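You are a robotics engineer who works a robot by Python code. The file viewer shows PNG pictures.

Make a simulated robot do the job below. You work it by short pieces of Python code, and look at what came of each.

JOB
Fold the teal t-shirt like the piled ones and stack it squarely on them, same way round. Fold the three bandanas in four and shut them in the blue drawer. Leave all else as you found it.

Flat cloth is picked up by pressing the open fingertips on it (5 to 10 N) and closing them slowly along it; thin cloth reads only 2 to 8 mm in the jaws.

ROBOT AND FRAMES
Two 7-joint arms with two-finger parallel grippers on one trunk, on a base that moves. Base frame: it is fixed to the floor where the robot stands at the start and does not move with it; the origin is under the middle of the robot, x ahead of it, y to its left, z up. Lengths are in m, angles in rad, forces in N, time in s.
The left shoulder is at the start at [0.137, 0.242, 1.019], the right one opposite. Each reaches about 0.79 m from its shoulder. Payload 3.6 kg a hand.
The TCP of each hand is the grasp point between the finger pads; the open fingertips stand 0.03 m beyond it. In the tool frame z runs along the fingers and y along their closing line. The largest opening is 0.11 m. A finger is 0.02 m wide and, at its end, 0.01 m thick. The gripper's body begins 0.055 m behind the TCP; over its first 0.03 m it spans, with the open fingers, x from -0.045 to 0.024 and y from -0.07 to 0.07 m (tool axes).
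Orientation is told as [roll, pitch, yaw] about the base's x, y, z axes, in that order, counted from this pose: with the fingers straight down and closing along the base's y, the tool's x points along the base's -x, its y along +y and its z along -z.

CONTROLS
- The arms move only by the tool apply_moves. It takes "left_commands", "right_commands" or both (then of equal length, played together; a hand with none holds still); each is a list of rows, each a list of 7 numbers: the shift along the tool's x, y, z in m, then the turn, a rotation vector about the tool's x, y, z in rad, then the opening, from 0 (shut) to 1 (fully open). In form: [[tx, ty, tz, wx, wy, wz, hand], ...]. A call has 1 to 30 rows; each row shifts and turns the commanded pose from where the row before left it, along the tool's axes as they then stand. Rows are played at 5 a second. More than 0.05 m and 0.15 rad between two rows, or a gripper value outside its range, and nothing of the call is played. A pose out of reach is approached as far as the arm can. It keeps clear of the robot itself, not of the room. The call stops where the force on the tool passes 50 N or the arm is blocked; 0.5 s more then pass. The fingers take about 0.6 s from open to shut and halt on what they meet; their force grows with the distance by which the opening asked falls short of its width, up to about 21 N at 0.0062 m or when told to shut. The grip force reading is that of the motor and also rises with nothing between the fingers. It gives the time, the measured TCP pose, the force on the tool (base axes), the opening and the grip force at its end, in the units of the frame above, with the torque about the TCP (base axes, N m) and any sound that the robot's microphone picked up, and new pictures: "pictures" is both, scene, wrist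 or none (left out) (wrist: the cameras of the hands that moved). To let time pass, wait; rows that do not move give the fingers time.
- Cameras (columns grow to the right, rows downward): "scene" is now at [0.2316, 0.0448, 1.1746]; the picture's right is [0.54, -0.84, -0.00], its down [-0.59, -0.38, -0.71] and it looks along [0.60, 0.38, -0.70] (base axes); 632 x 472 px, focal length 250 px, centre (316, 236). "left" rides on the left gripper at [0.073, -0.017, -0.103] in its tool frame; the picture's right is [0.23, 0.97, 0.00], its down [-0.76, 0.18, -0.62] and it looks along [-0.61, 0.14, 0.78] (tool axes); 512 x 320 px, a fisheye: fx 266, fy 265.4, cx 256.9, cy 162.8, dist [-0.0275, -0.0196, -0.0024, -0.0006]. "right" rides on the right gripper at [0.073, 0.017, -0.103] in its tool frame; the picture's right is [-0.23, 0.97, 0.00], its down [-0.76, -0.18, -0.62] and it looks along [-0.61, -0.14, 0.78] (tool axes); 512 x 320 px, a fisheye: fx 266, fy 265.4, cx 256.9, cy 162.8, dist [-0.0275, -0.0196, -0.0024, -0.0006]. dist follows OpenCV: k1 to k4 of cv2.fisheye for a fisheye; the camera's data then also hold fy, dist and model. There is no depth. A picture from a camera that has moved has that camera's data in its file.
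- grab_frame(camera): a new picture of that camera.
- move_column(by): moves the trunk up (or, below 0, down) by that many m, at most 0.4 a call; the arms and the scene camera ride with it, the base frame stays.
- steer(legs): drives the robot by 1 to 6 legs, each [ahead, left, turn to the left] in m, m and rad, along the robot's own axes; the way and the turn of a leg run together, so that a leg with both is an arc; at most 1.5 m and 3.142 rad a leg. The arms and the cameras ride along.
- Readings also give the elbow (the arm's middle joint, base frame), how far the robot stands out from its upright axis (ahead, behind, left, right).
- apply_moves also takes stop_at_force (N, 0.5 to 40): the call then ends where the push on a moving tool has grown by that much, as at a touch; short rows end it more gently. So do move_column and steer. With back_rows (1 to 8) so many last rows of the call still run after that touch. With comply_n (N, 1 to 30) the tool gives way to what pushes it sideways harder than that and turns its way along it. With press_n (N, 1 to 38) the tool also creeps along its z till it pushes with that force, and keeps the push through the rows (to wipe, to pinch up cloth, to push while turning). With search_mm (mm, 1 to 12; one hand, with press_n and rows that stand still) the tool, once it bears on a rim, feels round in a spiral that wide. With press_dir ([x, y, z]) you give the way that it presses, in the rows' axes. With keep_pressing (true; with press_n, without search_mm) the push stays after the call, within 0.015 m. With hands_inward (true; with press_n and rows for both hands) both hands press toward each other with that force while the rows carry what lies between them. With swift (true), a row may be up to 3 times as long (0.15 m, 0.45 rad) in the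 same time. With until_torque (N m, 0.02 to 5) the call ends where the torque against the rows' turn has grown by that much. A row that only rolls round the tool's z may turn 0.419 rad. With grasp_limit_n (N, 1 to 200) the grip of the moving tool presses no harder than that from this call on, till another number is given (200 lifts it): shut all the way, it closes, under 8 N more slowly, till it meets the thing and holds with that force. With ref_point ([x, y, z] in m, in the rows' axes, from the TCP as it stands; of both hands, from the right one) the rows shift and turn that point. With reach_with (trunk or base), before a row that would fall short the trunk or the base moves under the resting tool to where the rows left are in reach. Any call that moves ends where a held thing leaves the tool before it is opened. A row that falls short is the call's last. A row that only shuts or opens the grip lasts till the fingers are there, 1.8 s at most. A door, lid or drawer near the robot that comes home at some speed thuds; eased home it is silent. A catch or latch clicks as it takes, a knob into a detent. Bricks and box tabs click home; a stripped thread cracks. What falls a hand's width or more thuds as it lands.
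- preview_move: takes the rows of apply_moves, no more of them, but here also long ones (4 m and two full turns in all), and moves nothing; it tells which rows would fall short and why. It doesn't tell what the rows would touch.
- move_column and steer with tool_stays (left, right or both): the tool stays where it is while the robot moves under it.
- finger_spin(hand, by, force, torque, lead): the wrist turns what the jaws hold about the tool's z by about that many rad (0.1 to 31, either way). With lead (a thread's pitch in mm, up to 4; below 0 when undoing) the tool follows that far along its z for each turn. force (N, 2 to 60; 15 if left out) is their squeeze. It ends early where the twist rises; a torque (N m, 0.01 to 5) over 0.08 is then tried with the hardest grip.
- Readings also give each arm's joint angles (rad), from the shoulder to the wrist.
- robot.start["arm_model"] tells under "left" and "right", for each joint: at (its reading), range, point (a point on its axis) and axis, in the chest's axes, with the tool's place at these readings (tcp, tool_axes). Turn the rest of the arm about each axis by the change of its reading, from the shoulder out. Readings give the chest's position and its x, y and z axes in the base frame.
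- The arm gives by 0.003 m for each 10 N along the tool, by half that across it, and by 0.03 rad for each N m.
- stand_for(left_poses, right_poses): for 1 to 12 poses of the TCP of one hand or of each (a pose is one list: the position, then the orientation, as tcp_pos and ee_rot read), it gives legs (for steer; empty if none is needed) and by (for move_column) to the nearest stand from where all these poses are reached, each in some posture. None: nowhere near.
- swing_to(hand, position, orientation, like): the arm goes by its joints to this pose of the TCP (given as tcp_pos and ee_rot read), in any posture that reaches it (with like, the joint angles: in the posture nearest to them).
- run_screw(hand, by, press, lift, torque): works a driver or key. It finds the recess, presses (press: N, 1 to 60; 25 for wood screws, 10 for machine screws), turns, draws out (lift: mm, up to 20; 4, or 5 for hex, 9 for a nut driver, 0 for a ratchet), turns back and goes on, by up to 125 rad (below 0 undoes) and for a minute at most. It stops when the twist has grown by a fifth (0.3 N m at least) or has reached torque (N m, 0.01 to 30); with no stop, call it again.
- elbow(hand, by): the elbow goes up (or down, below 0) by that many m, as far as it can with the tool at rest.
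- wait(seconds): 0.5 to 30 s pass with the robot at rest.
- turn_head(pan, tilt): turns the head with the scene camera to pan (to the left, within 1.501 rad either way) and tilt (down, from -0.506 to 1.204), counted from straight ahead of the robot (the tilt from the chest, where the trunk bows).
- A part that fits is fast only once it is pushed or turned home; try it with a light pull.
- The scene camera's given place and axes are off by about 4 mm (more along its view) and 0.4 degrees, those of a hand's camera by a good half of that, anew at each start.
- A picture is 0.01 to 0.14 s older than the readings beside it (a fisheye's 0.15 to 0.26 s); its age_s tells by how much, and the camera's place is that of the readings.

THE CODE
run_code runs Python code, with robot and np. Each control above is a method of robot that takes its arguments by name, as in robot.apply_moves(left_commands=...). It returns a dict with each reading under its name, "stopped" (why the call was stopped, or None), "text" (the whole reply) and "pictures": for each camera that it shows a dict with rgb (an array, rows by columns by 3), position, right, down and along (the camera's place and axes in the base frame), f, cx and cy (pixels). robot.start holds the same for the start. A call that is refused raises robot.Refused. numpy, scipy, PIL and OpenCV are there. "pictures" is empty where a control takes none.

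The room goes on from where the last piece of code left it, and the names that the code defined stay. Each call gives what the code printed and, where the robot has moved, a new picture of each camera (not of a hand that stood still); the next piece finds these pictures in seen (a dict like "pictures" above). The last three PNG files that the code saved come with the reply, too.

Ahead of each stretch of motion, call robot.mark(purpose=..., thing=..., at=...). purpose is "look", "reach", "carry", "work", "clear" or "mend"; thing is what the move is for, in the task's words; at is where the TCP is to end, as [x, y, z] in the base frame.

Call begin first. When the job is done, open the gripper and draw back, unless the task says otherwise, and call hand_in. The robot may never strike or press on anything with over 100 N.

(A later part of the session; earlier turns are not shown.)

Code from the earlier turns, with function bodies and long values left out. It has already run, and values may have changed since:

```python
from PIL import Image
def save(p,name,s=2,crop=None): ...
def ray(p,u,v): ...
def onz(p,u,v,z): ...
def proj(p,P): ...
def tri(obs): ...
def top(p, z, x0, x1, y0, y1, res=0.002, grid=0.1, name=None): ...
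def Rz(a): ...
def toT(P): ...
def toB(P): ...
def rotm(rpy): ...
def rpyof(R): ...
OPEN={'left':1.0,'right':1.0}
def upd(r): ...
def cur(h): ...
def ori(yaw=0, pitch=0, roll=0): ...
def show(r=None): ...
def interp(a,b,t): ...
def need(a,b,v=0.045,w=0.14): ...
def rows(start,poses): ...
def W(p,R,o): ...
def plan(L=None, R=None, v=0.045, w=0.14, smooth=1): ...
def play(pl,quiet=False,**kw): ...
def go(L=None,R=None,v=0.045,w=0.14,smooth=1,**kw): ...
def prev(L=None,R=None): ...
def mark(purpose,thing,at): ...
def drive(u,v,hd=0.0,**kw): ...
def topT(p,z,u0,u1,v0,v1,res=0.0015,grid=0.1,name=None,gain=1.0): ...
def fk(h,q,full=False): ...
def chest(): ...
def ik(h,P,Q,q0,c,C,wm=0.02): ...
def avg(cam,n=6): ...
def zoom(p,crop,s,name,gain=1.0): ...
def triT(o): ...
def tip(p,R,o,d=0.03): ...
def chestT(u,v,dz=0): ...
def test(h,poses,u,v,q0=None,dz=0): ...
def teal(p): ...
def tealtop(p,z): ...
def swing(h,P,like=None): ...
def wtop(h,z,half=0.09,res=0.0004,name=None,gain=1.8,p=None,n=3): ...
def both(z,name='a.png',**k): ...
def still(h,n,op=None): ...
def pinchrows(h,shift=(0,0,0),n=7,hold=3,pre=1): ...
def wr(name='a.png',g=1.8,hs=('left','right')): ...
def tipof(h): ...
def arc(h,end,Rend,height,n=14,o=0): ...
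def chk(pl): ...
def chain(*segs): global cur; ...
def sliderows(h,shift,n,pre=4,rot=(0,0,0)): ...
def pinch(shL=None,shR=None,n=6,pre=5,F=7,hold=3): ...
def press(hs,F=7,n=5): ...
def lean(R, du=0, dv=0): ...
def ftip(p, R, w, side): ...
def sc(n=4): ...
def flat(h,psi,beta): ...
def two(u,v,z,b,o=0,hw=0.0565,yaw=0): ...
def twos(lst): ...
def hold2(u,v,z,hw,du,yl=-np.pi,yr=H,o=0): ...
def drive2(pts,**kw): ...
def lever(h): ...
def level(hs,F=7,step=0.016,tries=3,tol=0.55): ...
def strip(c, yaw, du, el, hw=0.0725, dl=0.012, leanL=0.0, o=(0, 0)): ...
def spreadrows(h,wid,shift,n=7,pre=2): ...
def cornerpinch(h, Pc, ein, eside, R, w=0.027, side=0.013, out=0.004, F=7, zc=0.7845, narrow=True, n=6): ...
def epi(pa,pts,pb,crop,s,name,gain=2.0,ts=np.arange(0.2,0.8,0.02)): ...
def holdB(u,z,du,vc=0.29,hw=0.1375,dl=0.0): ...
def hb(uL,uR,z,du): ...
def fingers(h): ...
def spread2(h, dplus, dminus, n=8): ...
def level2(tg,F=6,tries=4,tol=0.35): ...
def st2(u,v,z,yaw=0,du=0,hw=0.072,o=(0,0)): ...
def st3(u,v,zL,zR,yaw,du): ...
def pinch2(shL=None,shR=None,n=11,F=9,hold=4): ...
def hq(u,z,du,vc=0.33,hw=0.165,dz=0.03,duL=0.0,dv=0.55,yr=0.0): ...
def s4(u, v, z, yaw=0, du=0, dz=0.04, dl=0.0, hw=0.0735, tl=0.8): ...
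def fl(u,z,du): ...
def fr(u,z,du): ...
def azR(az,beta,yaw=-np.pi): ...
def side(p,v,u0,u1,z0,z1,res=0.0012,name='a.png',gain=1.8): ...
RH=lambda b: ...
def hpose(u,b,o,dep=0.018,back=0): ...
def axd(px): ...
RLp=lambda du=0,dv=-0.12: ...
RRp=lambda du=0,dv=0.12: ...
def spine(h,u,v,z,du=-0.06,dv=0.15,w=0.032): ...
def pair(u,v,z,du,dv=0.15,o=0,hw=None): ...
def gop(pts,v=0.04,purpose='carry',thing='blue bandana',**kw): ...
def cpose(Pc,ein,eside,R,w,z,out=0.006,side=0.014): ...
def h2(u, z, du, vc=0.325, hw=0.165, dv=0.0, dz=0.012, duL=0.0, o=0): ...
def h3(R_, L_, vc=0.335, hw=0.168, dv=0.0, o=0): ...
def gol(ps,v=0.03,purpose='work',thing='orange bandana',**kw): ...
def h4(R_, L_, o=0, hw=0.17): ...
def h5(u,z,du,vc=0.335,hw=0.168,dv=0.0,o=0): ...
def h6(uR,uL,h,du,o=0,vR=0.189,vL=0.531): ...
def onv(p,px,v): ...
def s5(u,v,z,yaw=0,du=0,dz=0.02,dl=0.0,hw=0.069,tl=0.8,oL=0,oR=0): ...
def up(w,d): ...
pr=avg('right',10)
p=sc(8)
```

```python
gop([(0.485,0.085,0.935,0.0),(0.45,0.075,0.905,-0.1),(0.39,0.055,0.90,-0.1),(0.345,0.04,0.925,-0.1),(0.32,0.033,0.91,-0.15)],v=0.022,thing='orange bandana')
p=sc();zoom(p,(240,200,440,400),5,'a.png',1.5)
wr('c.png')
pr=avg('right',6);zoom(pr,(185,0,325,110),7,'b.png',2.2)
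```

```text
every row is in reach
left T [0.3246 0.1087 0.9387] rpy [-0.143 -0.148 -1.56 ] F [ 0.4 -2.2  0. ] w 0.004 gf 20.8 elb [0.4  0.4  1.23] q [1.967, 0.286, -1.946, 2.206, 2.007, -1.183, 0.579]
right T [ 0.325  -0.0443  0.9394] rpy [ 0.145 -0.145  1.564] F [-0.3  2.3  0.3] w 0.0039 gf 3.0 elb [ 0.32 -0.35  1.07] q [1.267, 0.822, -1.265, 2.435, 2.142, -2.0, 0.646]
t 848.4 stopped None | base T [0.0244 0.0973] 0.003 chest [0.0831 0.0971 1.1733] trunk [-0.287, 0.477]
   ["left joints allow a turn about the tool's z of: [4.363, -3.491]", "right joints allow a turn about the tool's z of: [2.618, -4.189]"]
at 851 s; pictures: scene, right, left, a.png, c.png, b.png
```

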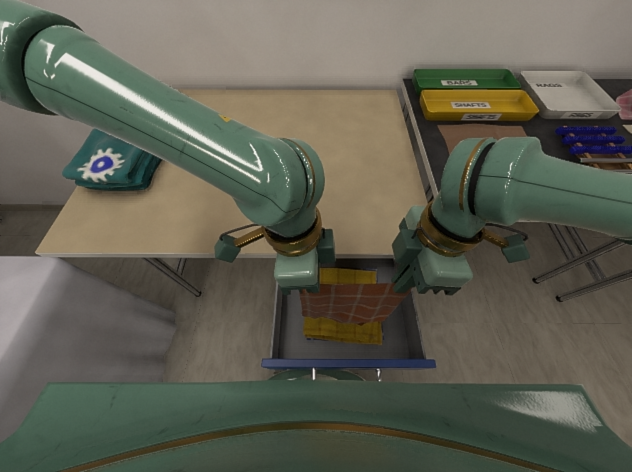

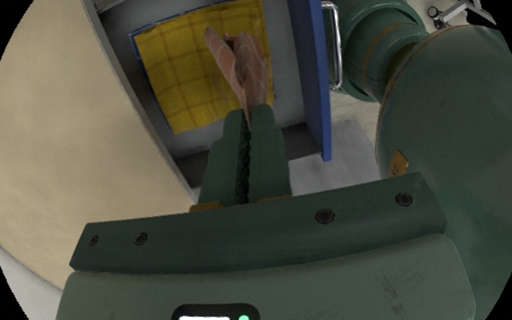

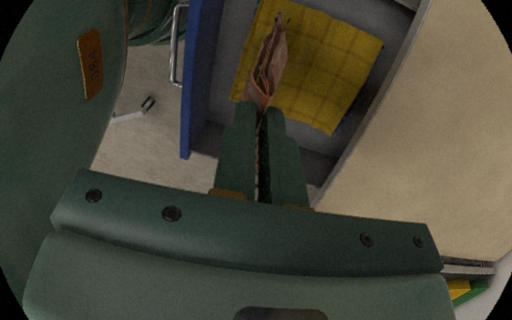

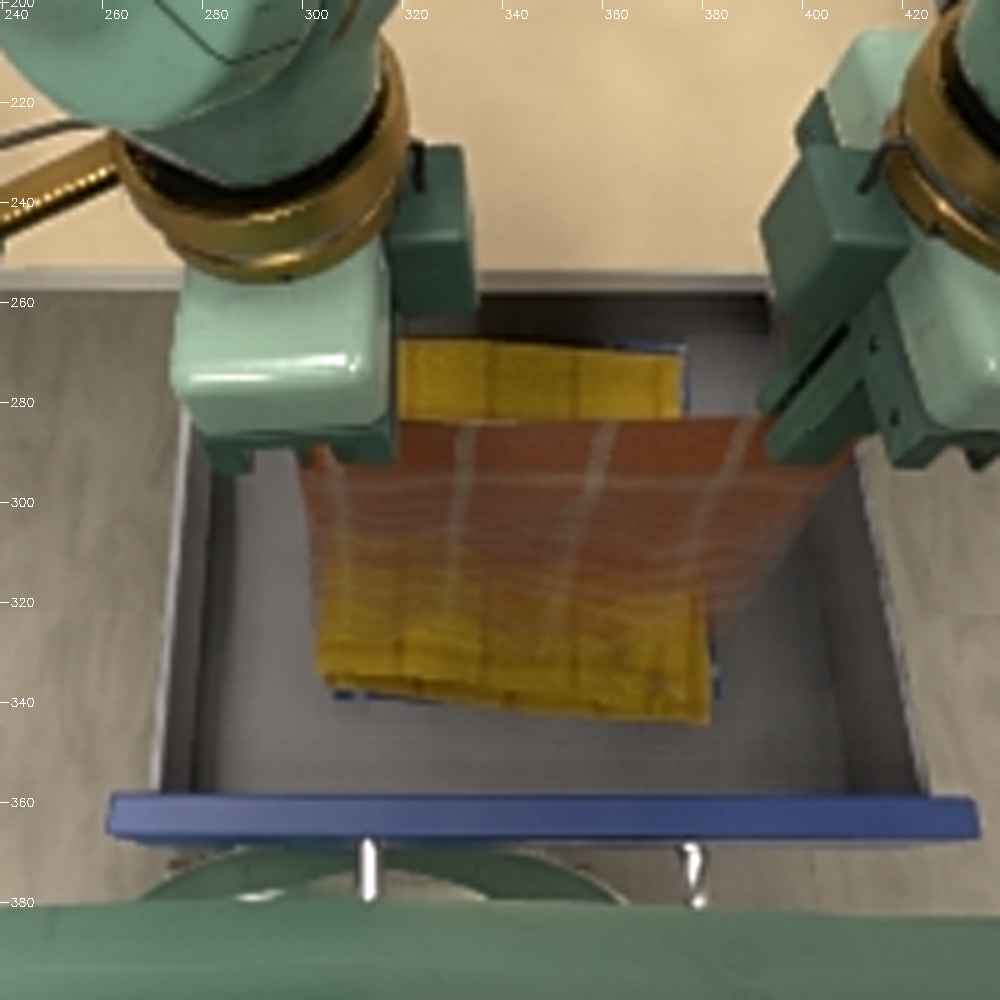

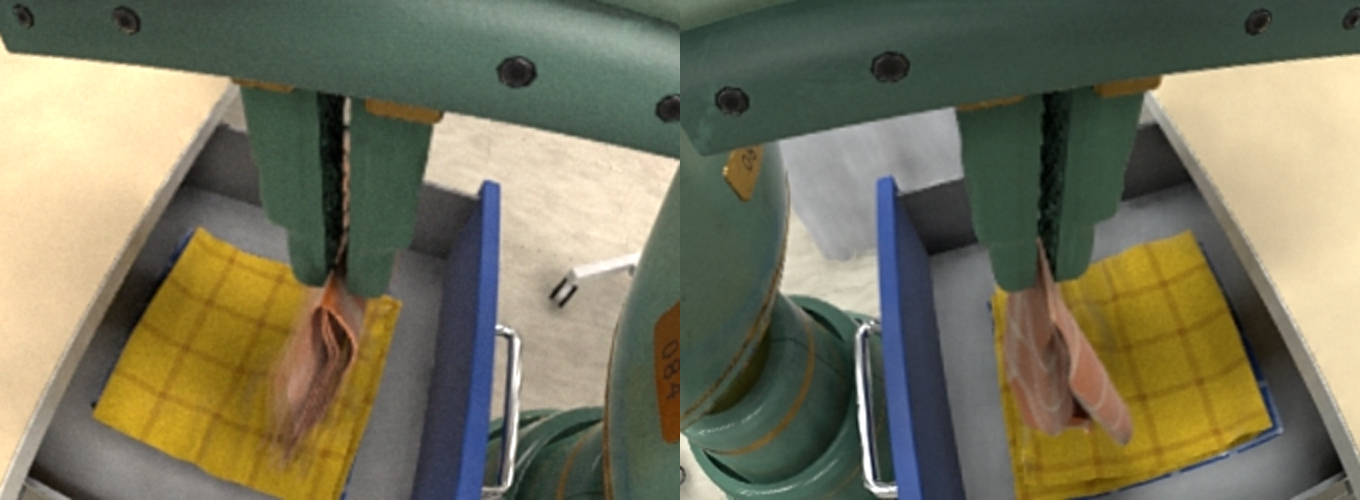

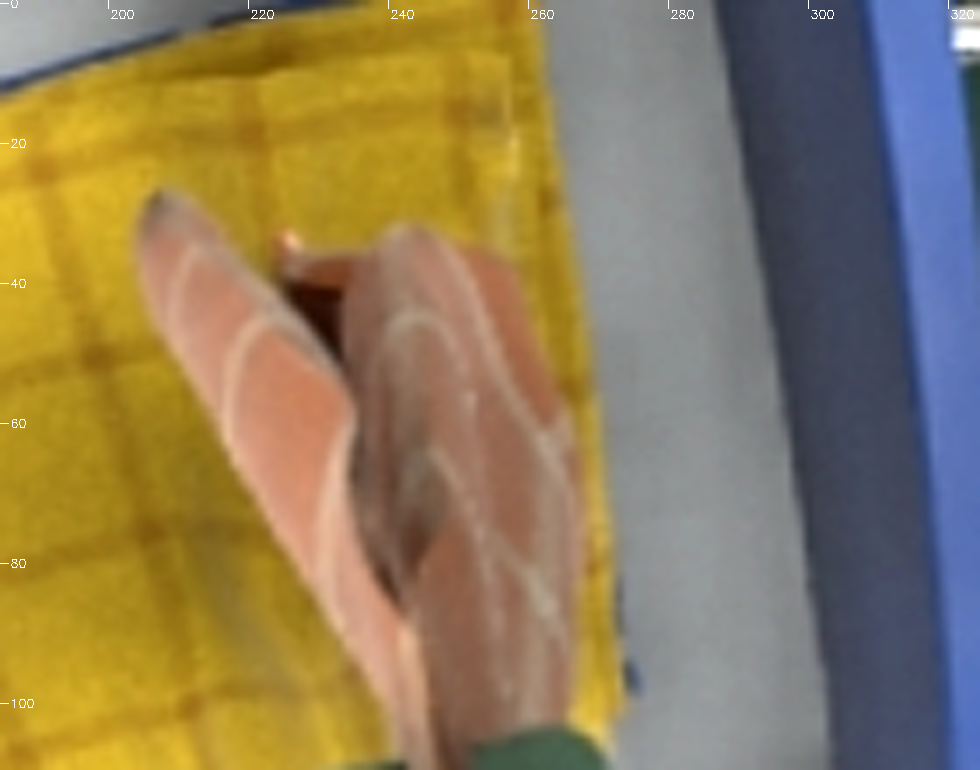

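```python
pr=avg('right',4);pl_=avg('left',4);p=sc()
ims=[topT(q,0.668,0.18,0.50,-0.14,0.20,0.0007,0.05,None,1.7) for q in(pl_,pr,p)]
Image.fromarray(np.hstack(ims)).save('a.png')
print(tipof('left'),tipof('right'))
```

```text
[0.3203 0.1043 0.9093] [ 0.3207 -0.04    0.91  ]
at 851 s; pictures: a.png
```

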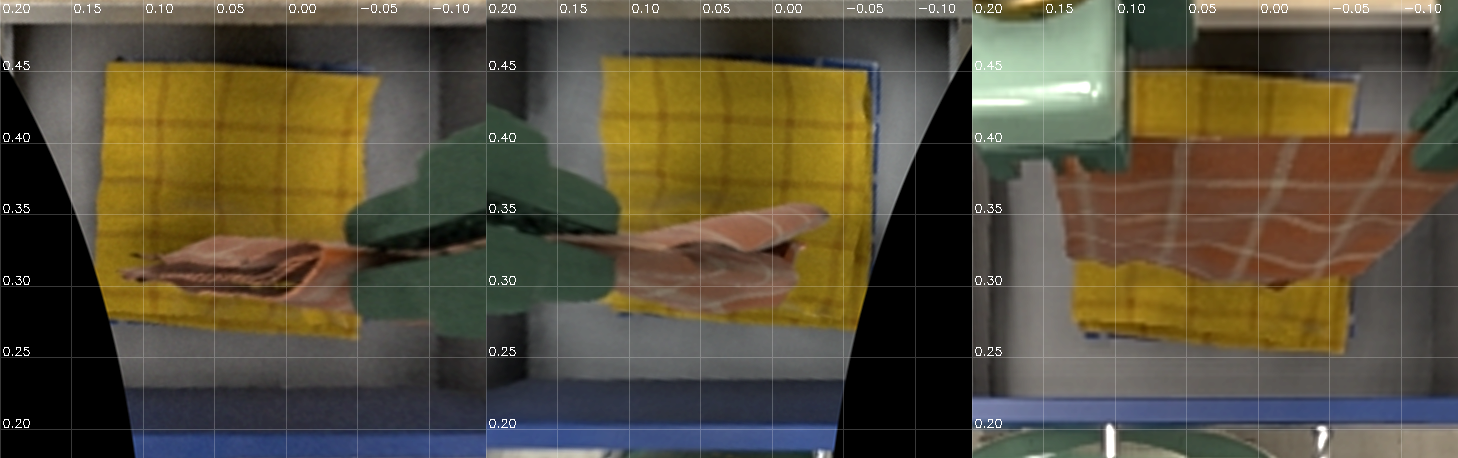

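```python
HW=0.0702
gop([(0.25,0.035,0.866,-0.45),(0.255,0.035,0.846,-0.42),(0.282,0.035,0.829,-0.33),(0.335,0.035,0.779,-0.05),(0.385,0.035,0.731,0.27),(0.408,0.035,0.695,0.48)],v=0.018,thing='orange bandana',stop_at_force=None) if False else None
pts=[(0.25,0.035,0.866,-0.45),(0.255,0.035,0.846,-0.42),(0.282,0.035,0.829,-0.33),(0.335,0.035,0.779,-0.05),(0.385,0.035,0.731,0.27)]
gop(pts,v=0.018,thing='orange bandana')
pr=avg('right',4);pl_=avg('left',4);p=sc()
ims=[topT(q,0.67,0.18,0.50,-0.14,0.20,0.0007,0.05,None,1.7) for q in(pl_,pr,p)]
Image.fromarray(np.hstack(ims)).save('a.png')
wr('c.png')
```

```text
every row is in reach
left T [0.3765 0.1098 0.7594] rpy [ 0.265 -0.147 -1.595] F [-0.1 -0.5  0.2] w 0.0039 gf 20.8 elb [0.41 0.37 1.1 ] q [1.555, 0.166, -2.229, 1.979, 1.068, -1.227, 0.948]
right T [ 0.3772 -0.0397  0.7586] rpy [-0.267 -0.147  1.594] F [-0.1  0.1  0.1] w 0.0037 gf 2.7 elb [ 0.23 -0.34  0.96] q [0.679, 0.763, -1.279, 2.176, 0.972, -1.623, 0.232]
t 855.8 stopped None | base T [0.0244 0.0973] 0.003 chest [0.0832 0.0973 1.1733] trunk [-0.287, 0.477]
   ["left joints allow a turn about the tool's z of: [4.189, -3.142]", "right joints allow a turn about the tool's z of: [3.665, -4.014]"]
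at 856 s; pictures: scene, right, left, a.png, c.png
```

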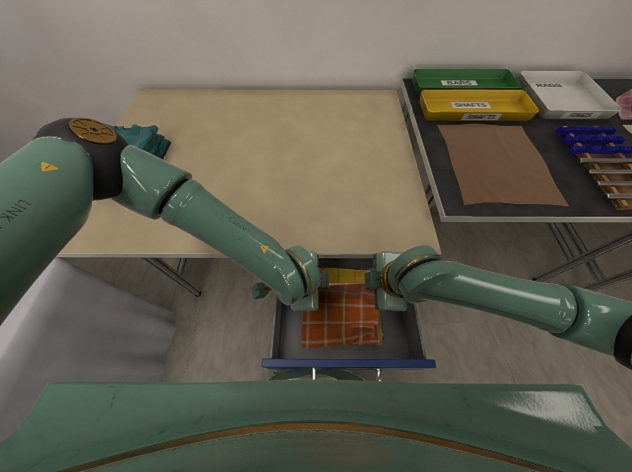

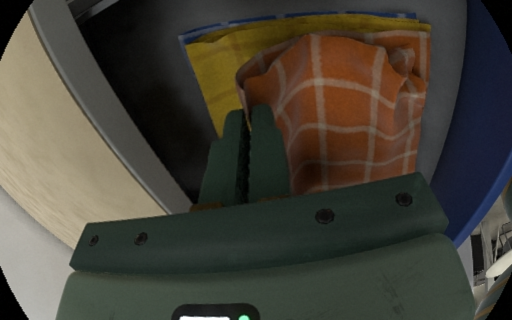

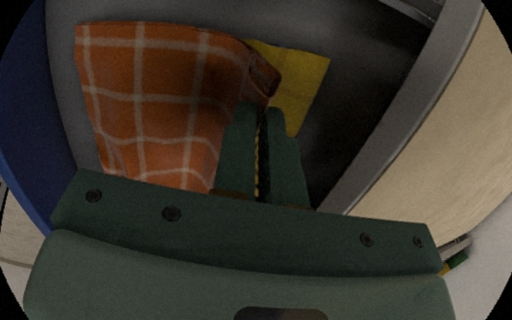

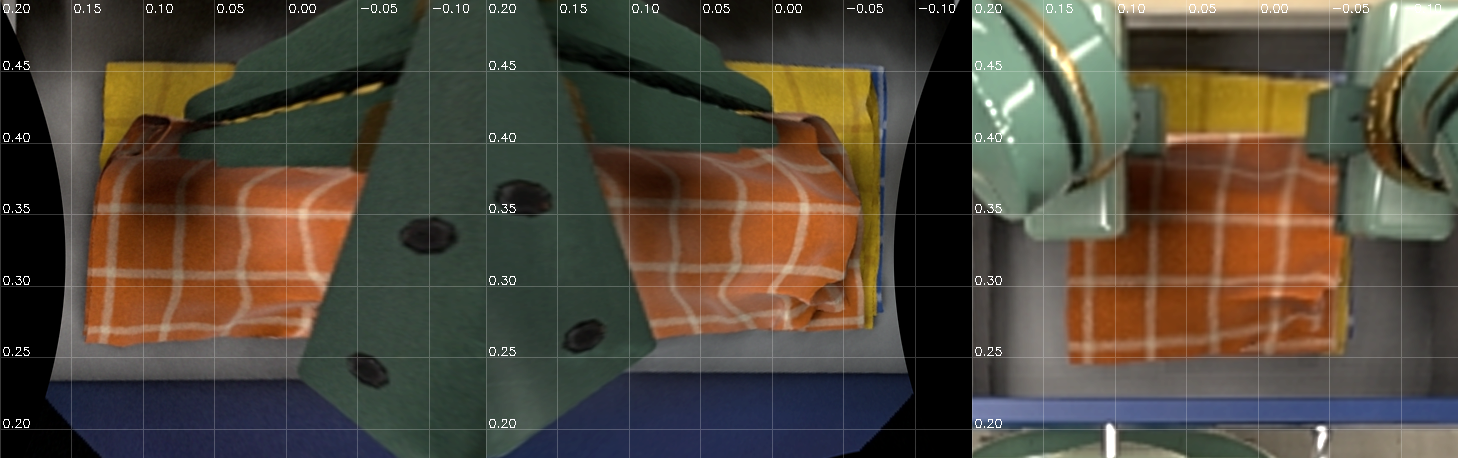

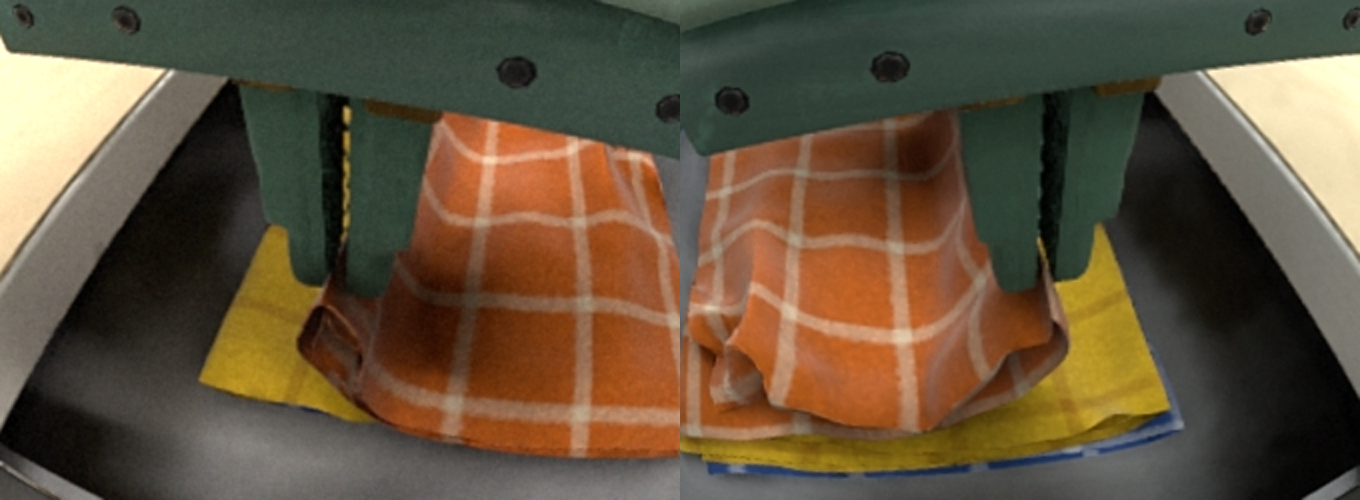

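```python
r=gop([(0.400,0.034,0.711,0.40),(0.411,0.033,0.693,0.48)],v=0.016,thing='orange bandana')
wr('c.png')
```

```text
every row is in reach
left T [0.3969 0.1078 0.7199] rpy [ 0.485 -0.143 -1.607] F [-0.1 -0.8  0.2] w 0.0039 gf 21.3 elb [0.39 0.37 1.04] q [1.368, 0.157, -2.232, 1.855, 0.796, -1.396, 1.066]
right T [ 0.3975 -0.0419  0.7189] rpy [-0.485 -0.145  1.605] F [-0.1  0.1  0. ] w 0.0036 gf 2.3 elb [ 0.21 -0.33  0.95] q [0.576, 0.742, -1.319, 2.056, 0.532, -1.393, 0.213]
t 857.1 stopped None | base T [0.0244 0.0973] 0.003 chest [0.0829 0.0971 1.1738] trunk [-0.287, 0.477]
   ["left joints allow a turn about the tool's z of: [4.363, -3.491]", "right joints allow a turn about the tool's z of: [3.491, -4.189]"]
at 857 s; pictures: scene, right, left, c.png
```

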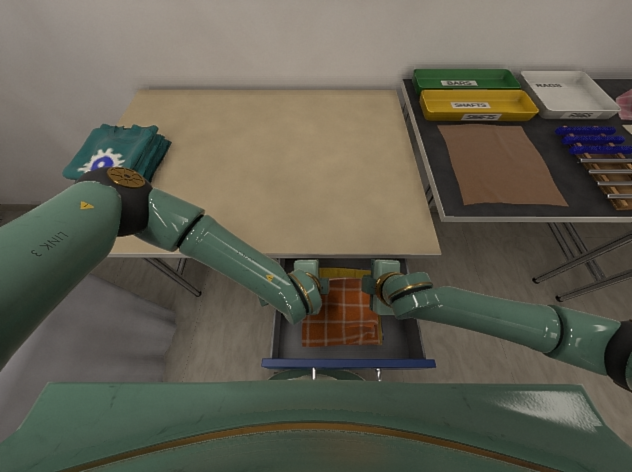

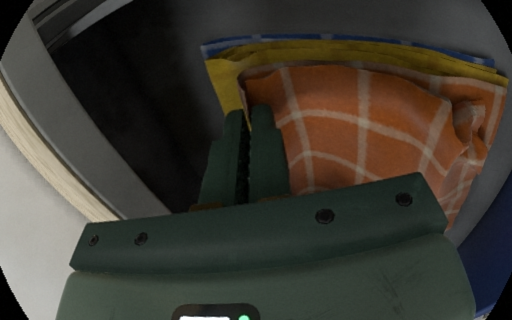

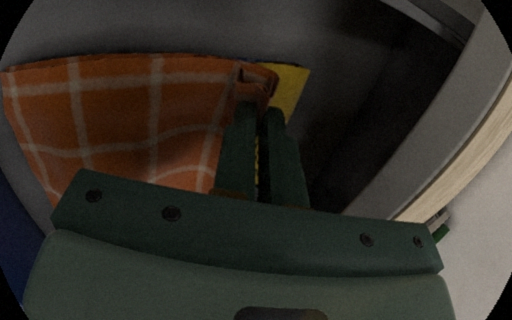

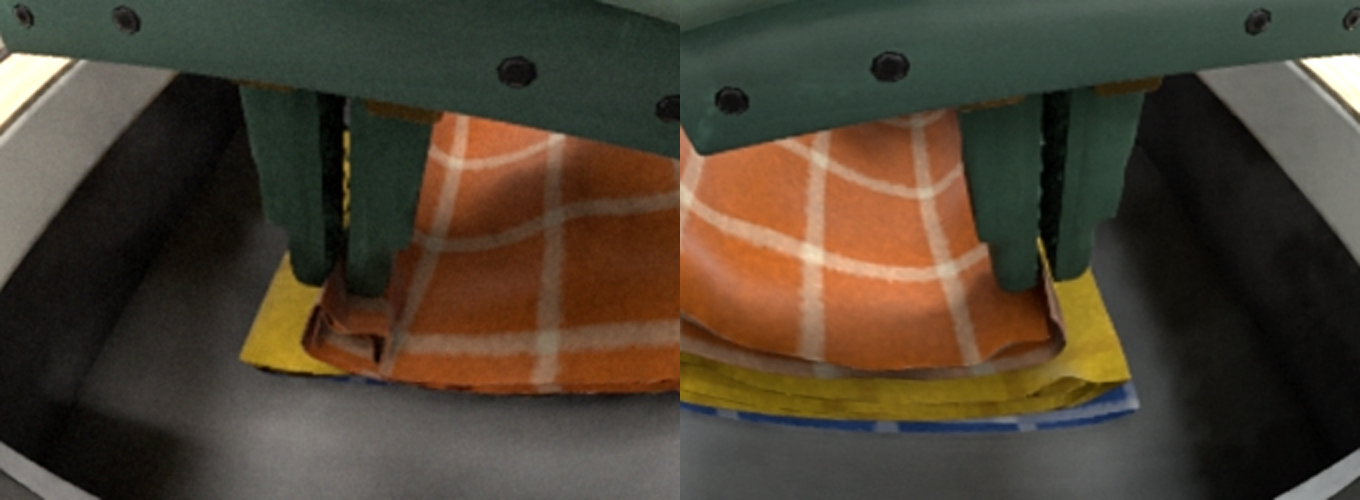

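```python
o=0.024/0.11
mark('clear','orange bandana',(0.37,-0.04,0.79))
upd(robot.apply_moves(left_commands=[[0,0,0,0,0,0,o*0.6],[0,0,0,0,0,0,o]],right_commands=[[0,0,0,0,0,0,o*0.6],[0,0,0,0,0,0,o]]));OPEN['left']=OPEN['right']=o
gop([(0.398,0.033,0.722,0.45,0.15,o),(0.365,0.033,0.765,0.25,0.15,o,0.078)],v=0.022,purpose='clear',thing='orange bandana')
pr=avg('right',6);pl_=avg('left',4);p=sc()
ims=[topT(q,0.672,0.18,0.50,-0.14,0.20,0.0007,0.05,None,1.7) for q in(pl_,pr,p)]
Image.fromarray(np.hstack(ims)).save('a.png')
wr('c.png')
```

```text
every row is in reach
left T [0.3569 0.1164 0.7938] rpy [ 0.257 -0.15  -1.588] F [ 0.3 -0.5 -0.1] w 0.0238 gf 0.1 elb [0.4  0.39 1.1 ] q [1.557, 0.234, -2.136, 2.124, 1.143, -1.386, 0.995]
right T [ 0.3575 -0.0488  0.7946] rpy [-0.258 -0.15   1.587] F [-0.2 -0.1 -0.1] w 0.0236 gf 0.0 elb [ 0.22 -0.35  0.97] q [0.668, 0.82, -1.229, 2.332, 1.068, -1.754, 0.318]
t 859.2 stopped None | base T [0.0244 0.0973] 0.003 chest [0.083  0.0974 1.173 ] trunk [-0.287, 0.477]
   ["left joints allow a turn about the tool's z of: [4.363, -2.967]", "right joints allow a turn about the tool's z of: [3.491, -4.014]"]
at 859 s; pictures: scene, right, left, a.png, c.png
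```

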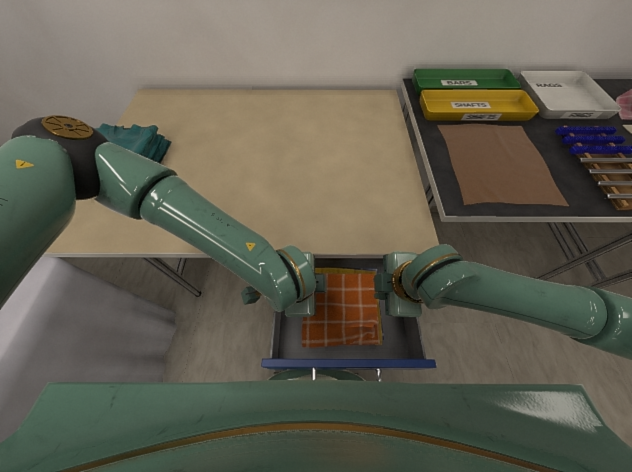

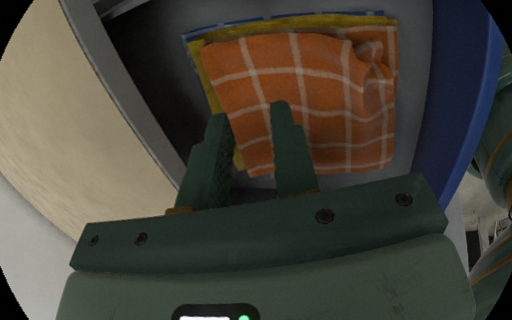

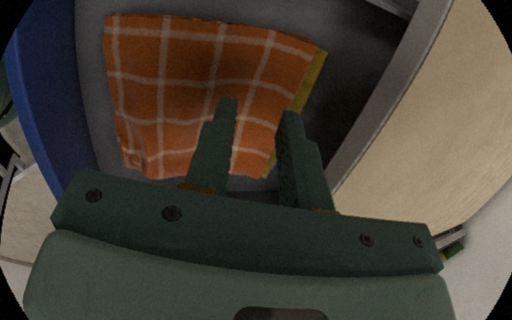

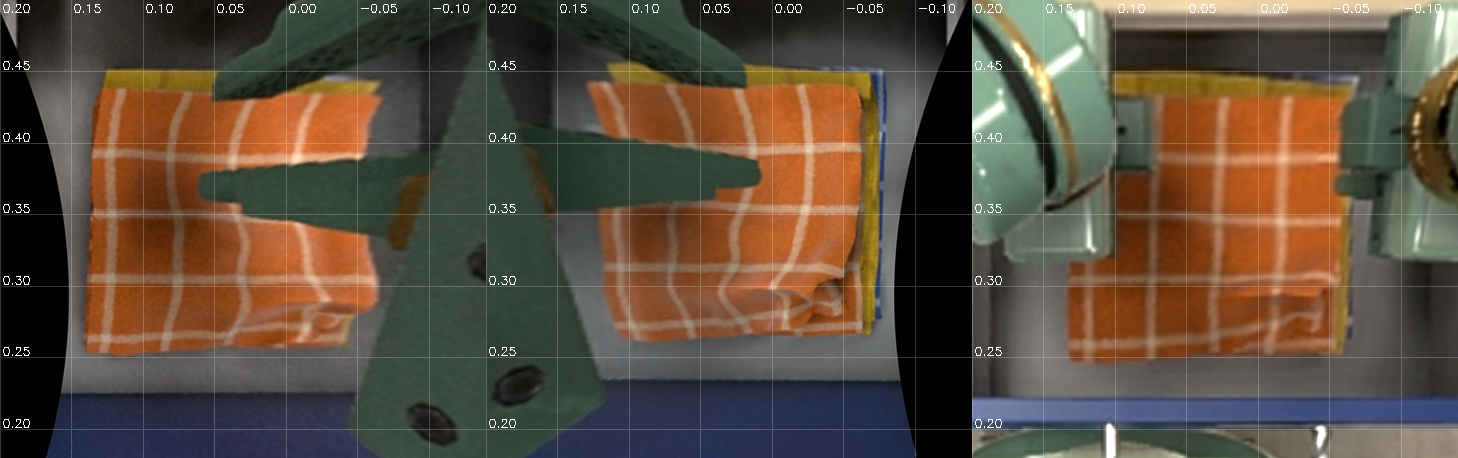

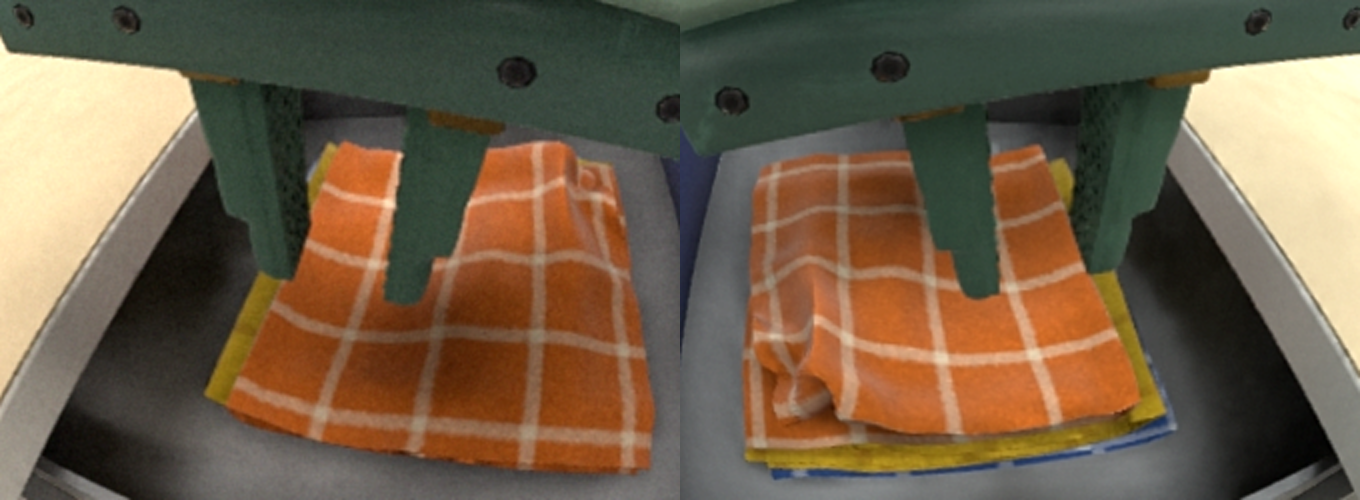

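```python
pr=avg('right',10);pl_=avg('left',10)
zoom(pr,(325,10,410,115),10,'a.png',2.0)
zoom(pl_,(105,115,185,190),11,'b.png',2.4)
p=sc(10);zoom(p,(345,315,390,355),20,'c.png',2.0)
```

```text
at 859 s; pictures: a.png, b.png, c.png
```

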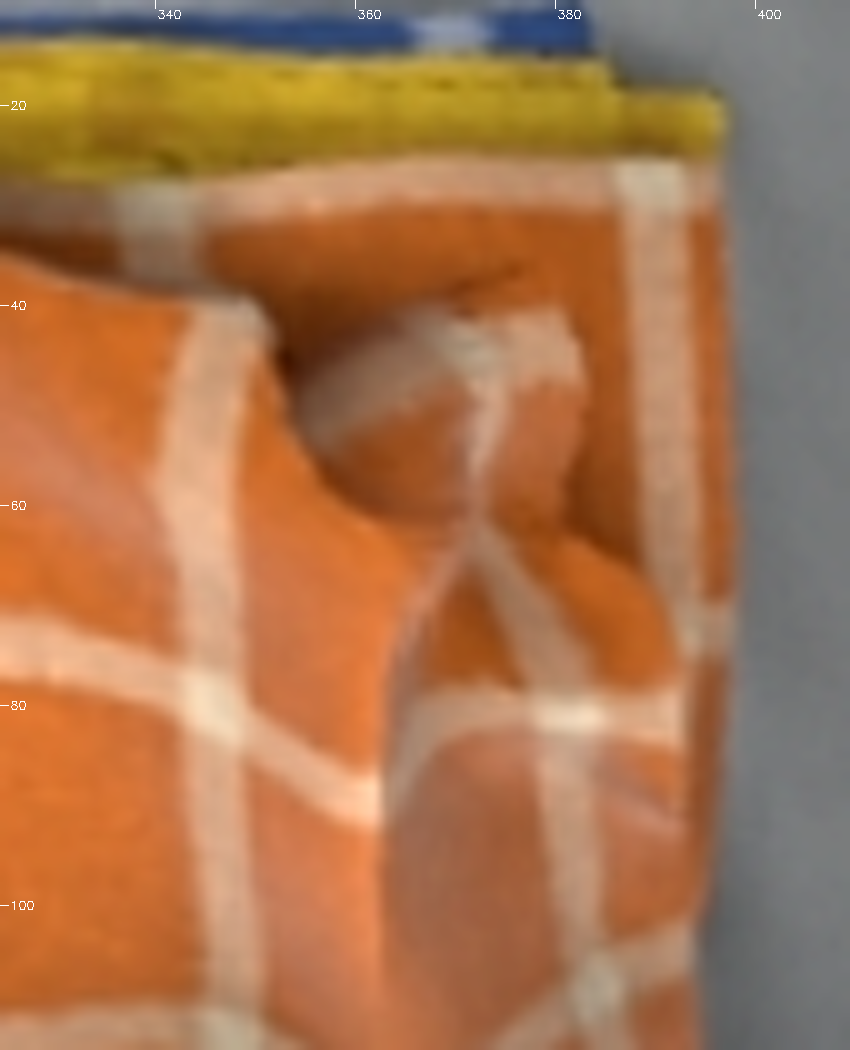

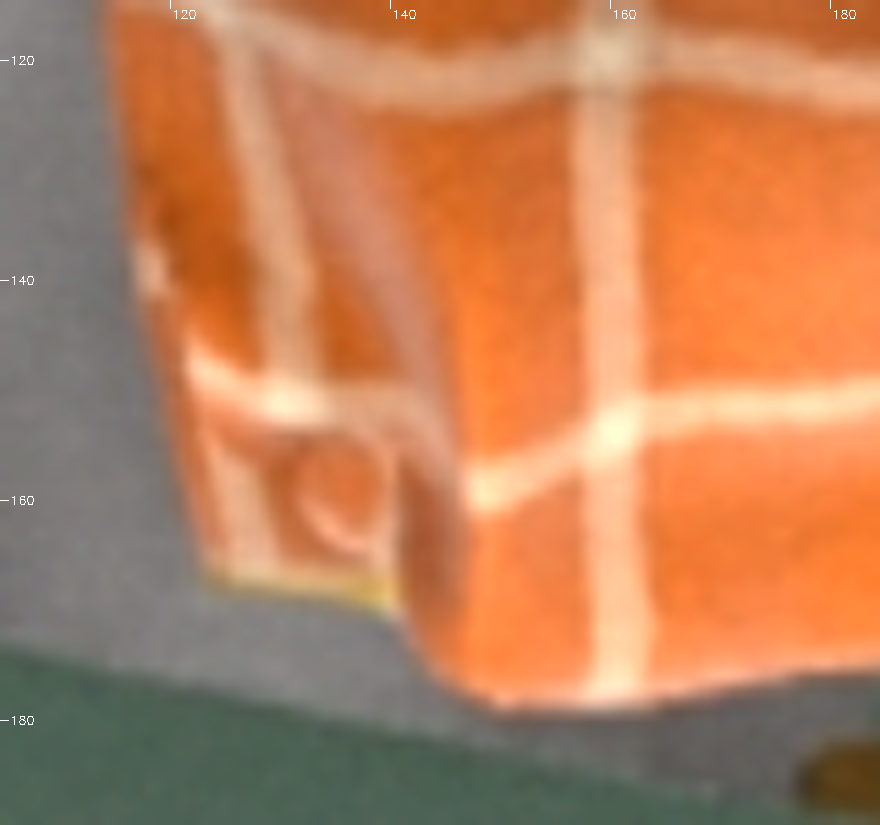

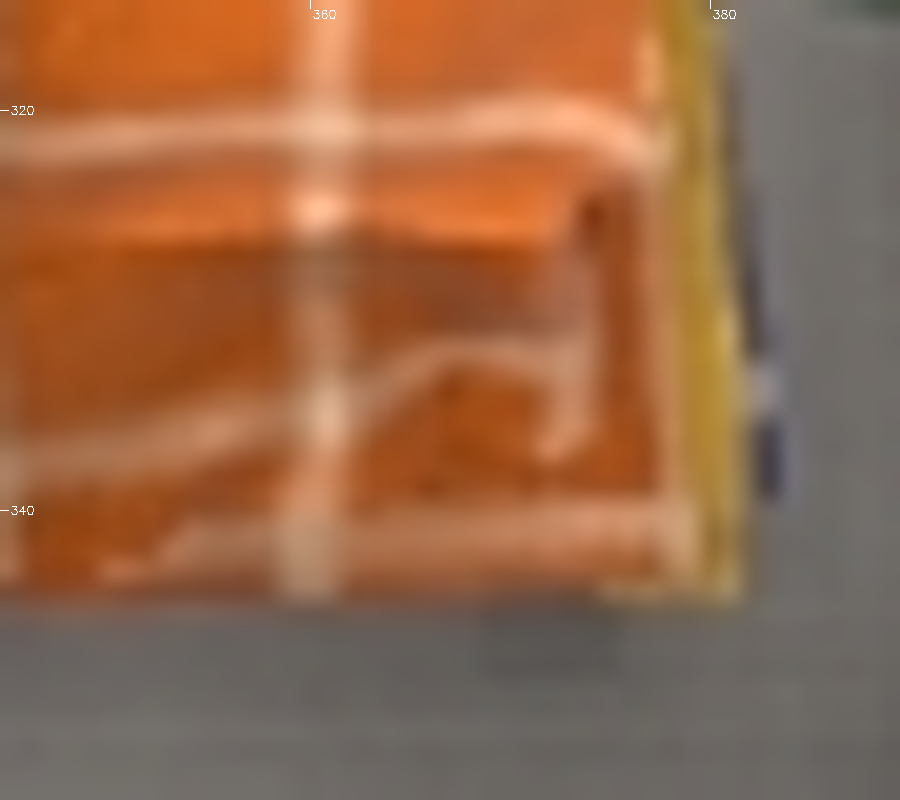

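```python
pts={'ridge':((361,88),(147,159)),'cross(last stripe)':((345.5,80),(160,152.5)),'endcross':((381.5,81),(130.5,151)),'lowercorner':((396.5,25),(123,167)),'mid cross':((347,113),(160,119))}
for k,(a,b) in pts.items():
    try: print(k,triT([(pr,*a),(pl_,*b)]))
    except Exception as e: print(k,e)
print('tip',triT([(pr,381,41),(p,372.5,337.5)]),triT([(pr,381.5,81),(p,360.5,335.3)]),triT([(pr,373,45),(p,373,332.5)]),triT([(pr,347,41),(p,377,322)]))
```

```text
ridge (array([ 0.2957, -0.0108,  0.6861]), [0.0049, 0.0049])
cross(last stripe) (array([ 0.309 , -0.0127,  0.6752]), [0.0043, 0.0043])
endcross (array([ 0.2758, -0.0104,  0.6745]), [0.0047, 0.0047])
lowercorner (array([ 0.2584, -0.0581,  0.6568]), [0.0044, 0.0044])
mid cross (array([0.3091, 0.0295, 0.6688]), [0.0044, 0.0044])
tip (array([ 0.2737, -0.0418,  0.6516]), [0.0036, 0.0036]) (array([ 0.2764, -0.0095,  0.6696]), [0.0036, 0.0036]) (array([ 0.2834, -0.0423,  0.6627]), [0.0031, 0.0031]) (array([ 0.3062, -0.0522,  0.6764]), [0.0033, 0.0033])
at 859 s; pictures: none, as the robot has not moved
```

```python
print([toT(onz(pr,*q,0.664)).round(4) for q in((381,41),(372,52),(357,52),(381,60),(396.5,25))])
RLq=RLp(0.0,-0.35);RRq=RRp(-0.3,0.15)
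L=[tip((0.352,0.06,0.72),RLp(0.1,-0.28),0.05),tip((0.345,0.036,0.678),RLq,0)]
Rr=[tip((0.32,-0.04,0.745),RRp(-0.05,0.15),0.05),tip((0.277,-0.028,0.692),RRq,0)]
gol(list(zip(L,Rr)),v=0.025,purpose='mend')
pr=avg('right',6)
wtop('right',0.664,half=0.06,res=0.0002,name='a.png',p=pr,gain=2.2)
wr('c.png',2.2)
```

```text
[array([ 0.2791, -0.0455,  0.664 ]), array([ 0.2875, -0.0347,  0.664 ]), array([ 0.301 , -0.0348,  0.664 ]), array([ 0.2794, -0.0268,  0.664 ]), array([ 0.2647, -0.0611,  0.664 ])]
every row is in reach
left T [0.3453 0.0455 0.7062] rpy [ 0.   -0.35 -1.57] F [ 0.1 -0.2  0.1] w 0.0 gf 16.3 elb [0.38 0.36 1.03] q [1.304, 0.148, -2.093, 1.709, 1.126, -0.899, 0.552]
right T [ 0.2855 -0.0331  0.7196] rpy [ 0.307 -0.146  1.547] F [-0.2  0.   0.2] w 0.0 gf 16.7 elb [ 0.23 -0.32  0.95] q [0.661, 0.702, -1.304, 2.012, 1.534, -1.735, 0.166]
t 861.2 stopped None | base T [0.0244 0.0973] 0.003 chest [0.0832 0.0974 1.173 ] trunk [-0.287, 0.477]
   ["left joints allow a turn about the tool's z of: [4.014, -3.142]", "right joints allow a turn about the tool's z of: [2.793, -3.142]"]
at 861 s; pictures: scene, right, left, a.png, c.png
```

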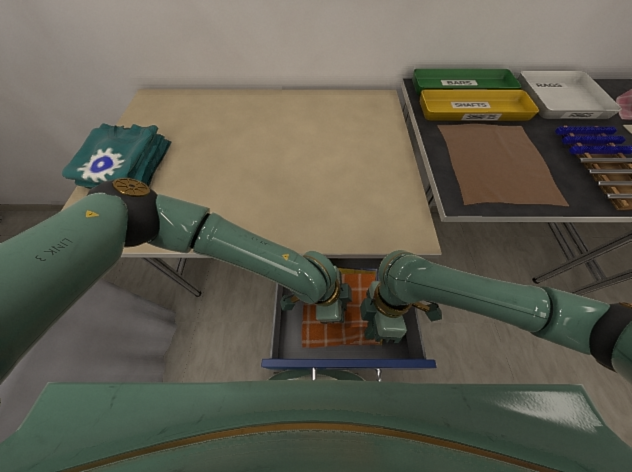

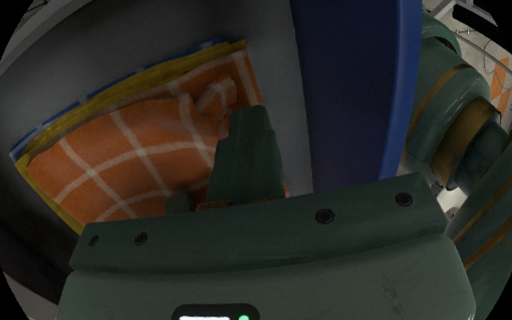

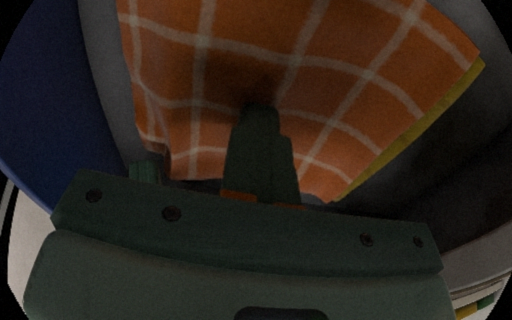

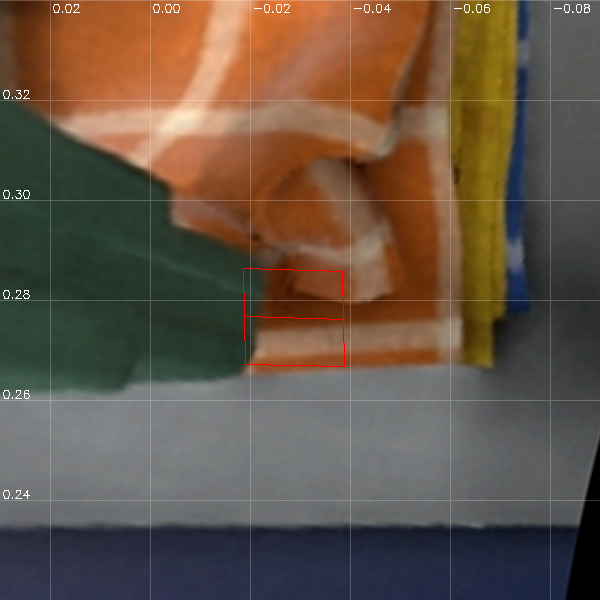

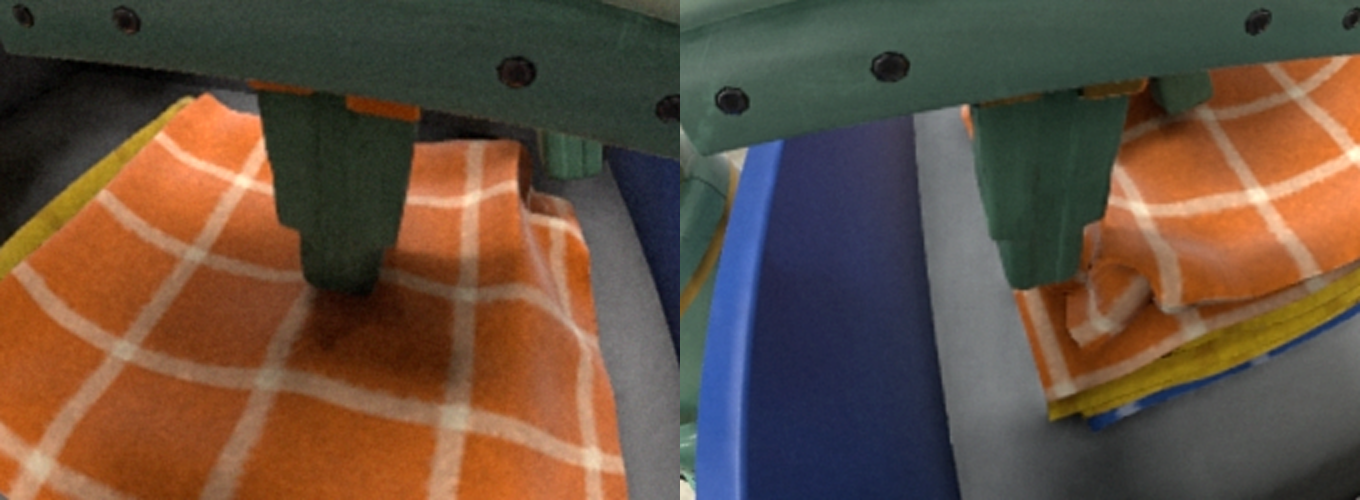

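```python
gol([(tip((0.345,0.036,0.668),RLq,0),tip((0.284,-0.030,0.670),RRq,0))],v=0.012,purpose='mend')
r=upd(robot.apply_moves(left_commands=still('left',4),press_n=8,keep_pressing=True));print(tipof('left'),r['left_force'])
press(('right',),F=4,n=5)
pr=avg('right',4)
wtop('right',0.662,half=0.06,res=0.0002,name='a.png',p=pr,gain=2.2)
wr('c.png',2.2);show()
```

```text
every row is in reach
left T [0.3449 0.0461 0.696 ] rpy [ 0.002 -0.349 -1.568] F [-0.  -0.1  0.4] w 0.0 gf 16.5 elb [0.38 0.36 1.02] q [1.281, 0.145, -2.098, 1.679, 1.112, -0.883, 0.536]
right T [ 0.2932 -0.0332  0.6994] rpy [ 0.307 -0.146  1.547] F [ 0.1 -0.1  0.5] w 0.0 gf 16.6 elb [ 0.23 -0.32  0.94] q [0.644, 0.675, -1.297, 1.927, 1.503, -1.691, 0.091]
t 862.2 stopped None | base T [0.0244 0.0973] 0.003 chest [0.0833 0.0974 1.173 ] trunk [-0.287, 0.477]
   ["left joints allow a turn about the tool's z of: [4.014, -3.142]", "right joints allow a turn about the tool's z of: [2.793, -2.967]"]
[0.3449 0.0332 0.6628] [0.5, 1.2, 6.9]
{'right': (array([ 0.2827, -0.0292,  0.6665]), 1.5)}
left T [0.3451 0.0436 0.6908] rpy [ 0.002 -0.351 -1.57 ] F [-0.1  1.5  8.8] w 0.0 gf 16.3 elb [0.38 0.36 1.02] q [1.269, 0.134, -2.1, 1.655, 1.108, -0.873, 0.524]
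right T [ 0.2916 -0.0336  0.6948] rpy [ 0.307 -0.146  1.547] F [-0.  -0.2  1.5] w 0.0 gf 16.6 elb [ 0.23 -0.32  0.94] q [0.635, 0.672, -1.299, 1.916, 1.489, -1.681, 0.079]
t 864.7 stopped None | base T [0.0244 0.0973] 0.003 chest [0.0827 0.0976 1.173 ] trunk [-0.287, 0.477]
   ["right joints allow a turn about the tool's z of: [2.967, -2.967]"]
at 865 s; pictures: scene, right, left, a.png, c.png
```

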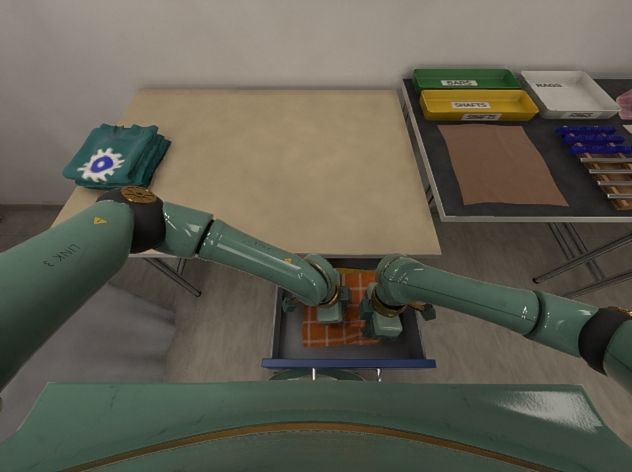

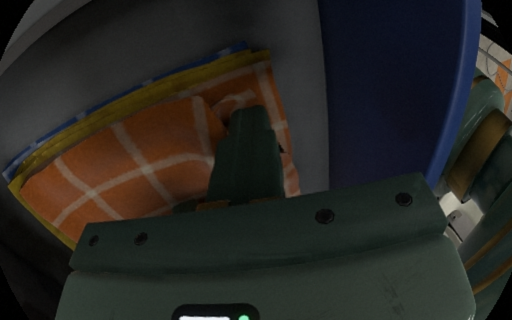

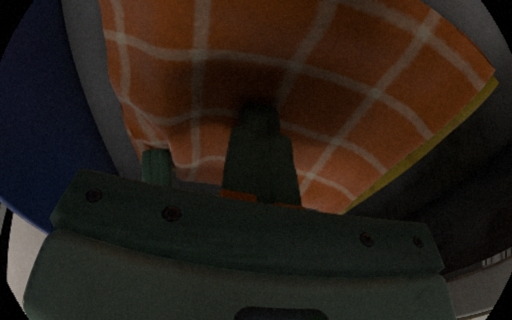

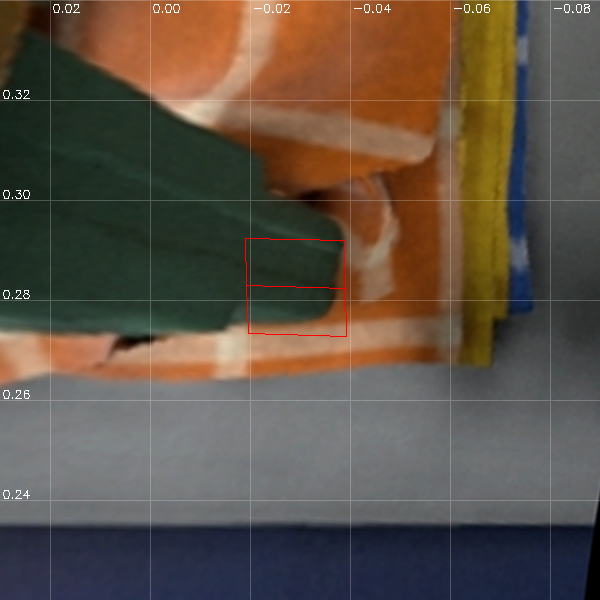

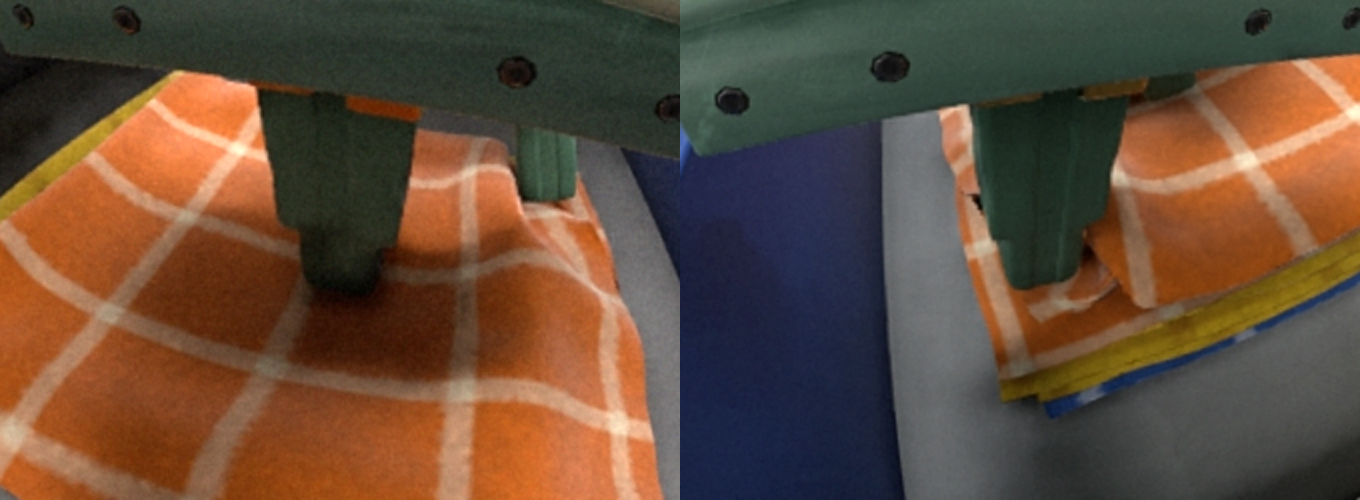

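```python
mark('mend','orange bandana',cur('right')[0]+np.array([-0.017,-0.012,0]))
r=upd(robot.apply_moves(right_commands=sliderows('right',(-0.017,-0.012,0),7,pre=3),press_n=4.5))
pr=avg('right',4)
wtop('right',0.662,half=0.06,res=0.0002,name='a.png',p=pr,gain=2.2)
wr('c.png',2.2);show()
```

```text
left T [0.345  0.0434 0.6908] rpy [ 0.002 -0.353 -1.57 ] F [-0.   0.8  8.4] w 0.0 gf 16.0 elb [0.38 0.36 1.02] q [1.269, 0.134, -2.1, 1.655, 1.108, -0.871, 0.522]
right T [ 0.2741 -0.0439  0.6932] rpy [ 0.302 -0.148  1.551] F [0.4 0.5 3. ] w 0.0 gf 16.7 elb [ 0.22 -0.33  0.94] q [0.597, 0.719, -1.304, 1.969, 1.447, -1.651, 0.079]
t 867.0 stopped None | base T [0.0244 0.0973] 0.003 chest [0.0826 0.0976 1.173 ] trunk [-0.287, 0.477]
   ["right joints allow a turn about the tool's z of: [2.967, -2.967]"]
at 867 s; pictures: scene, right, a.png, c.png
```

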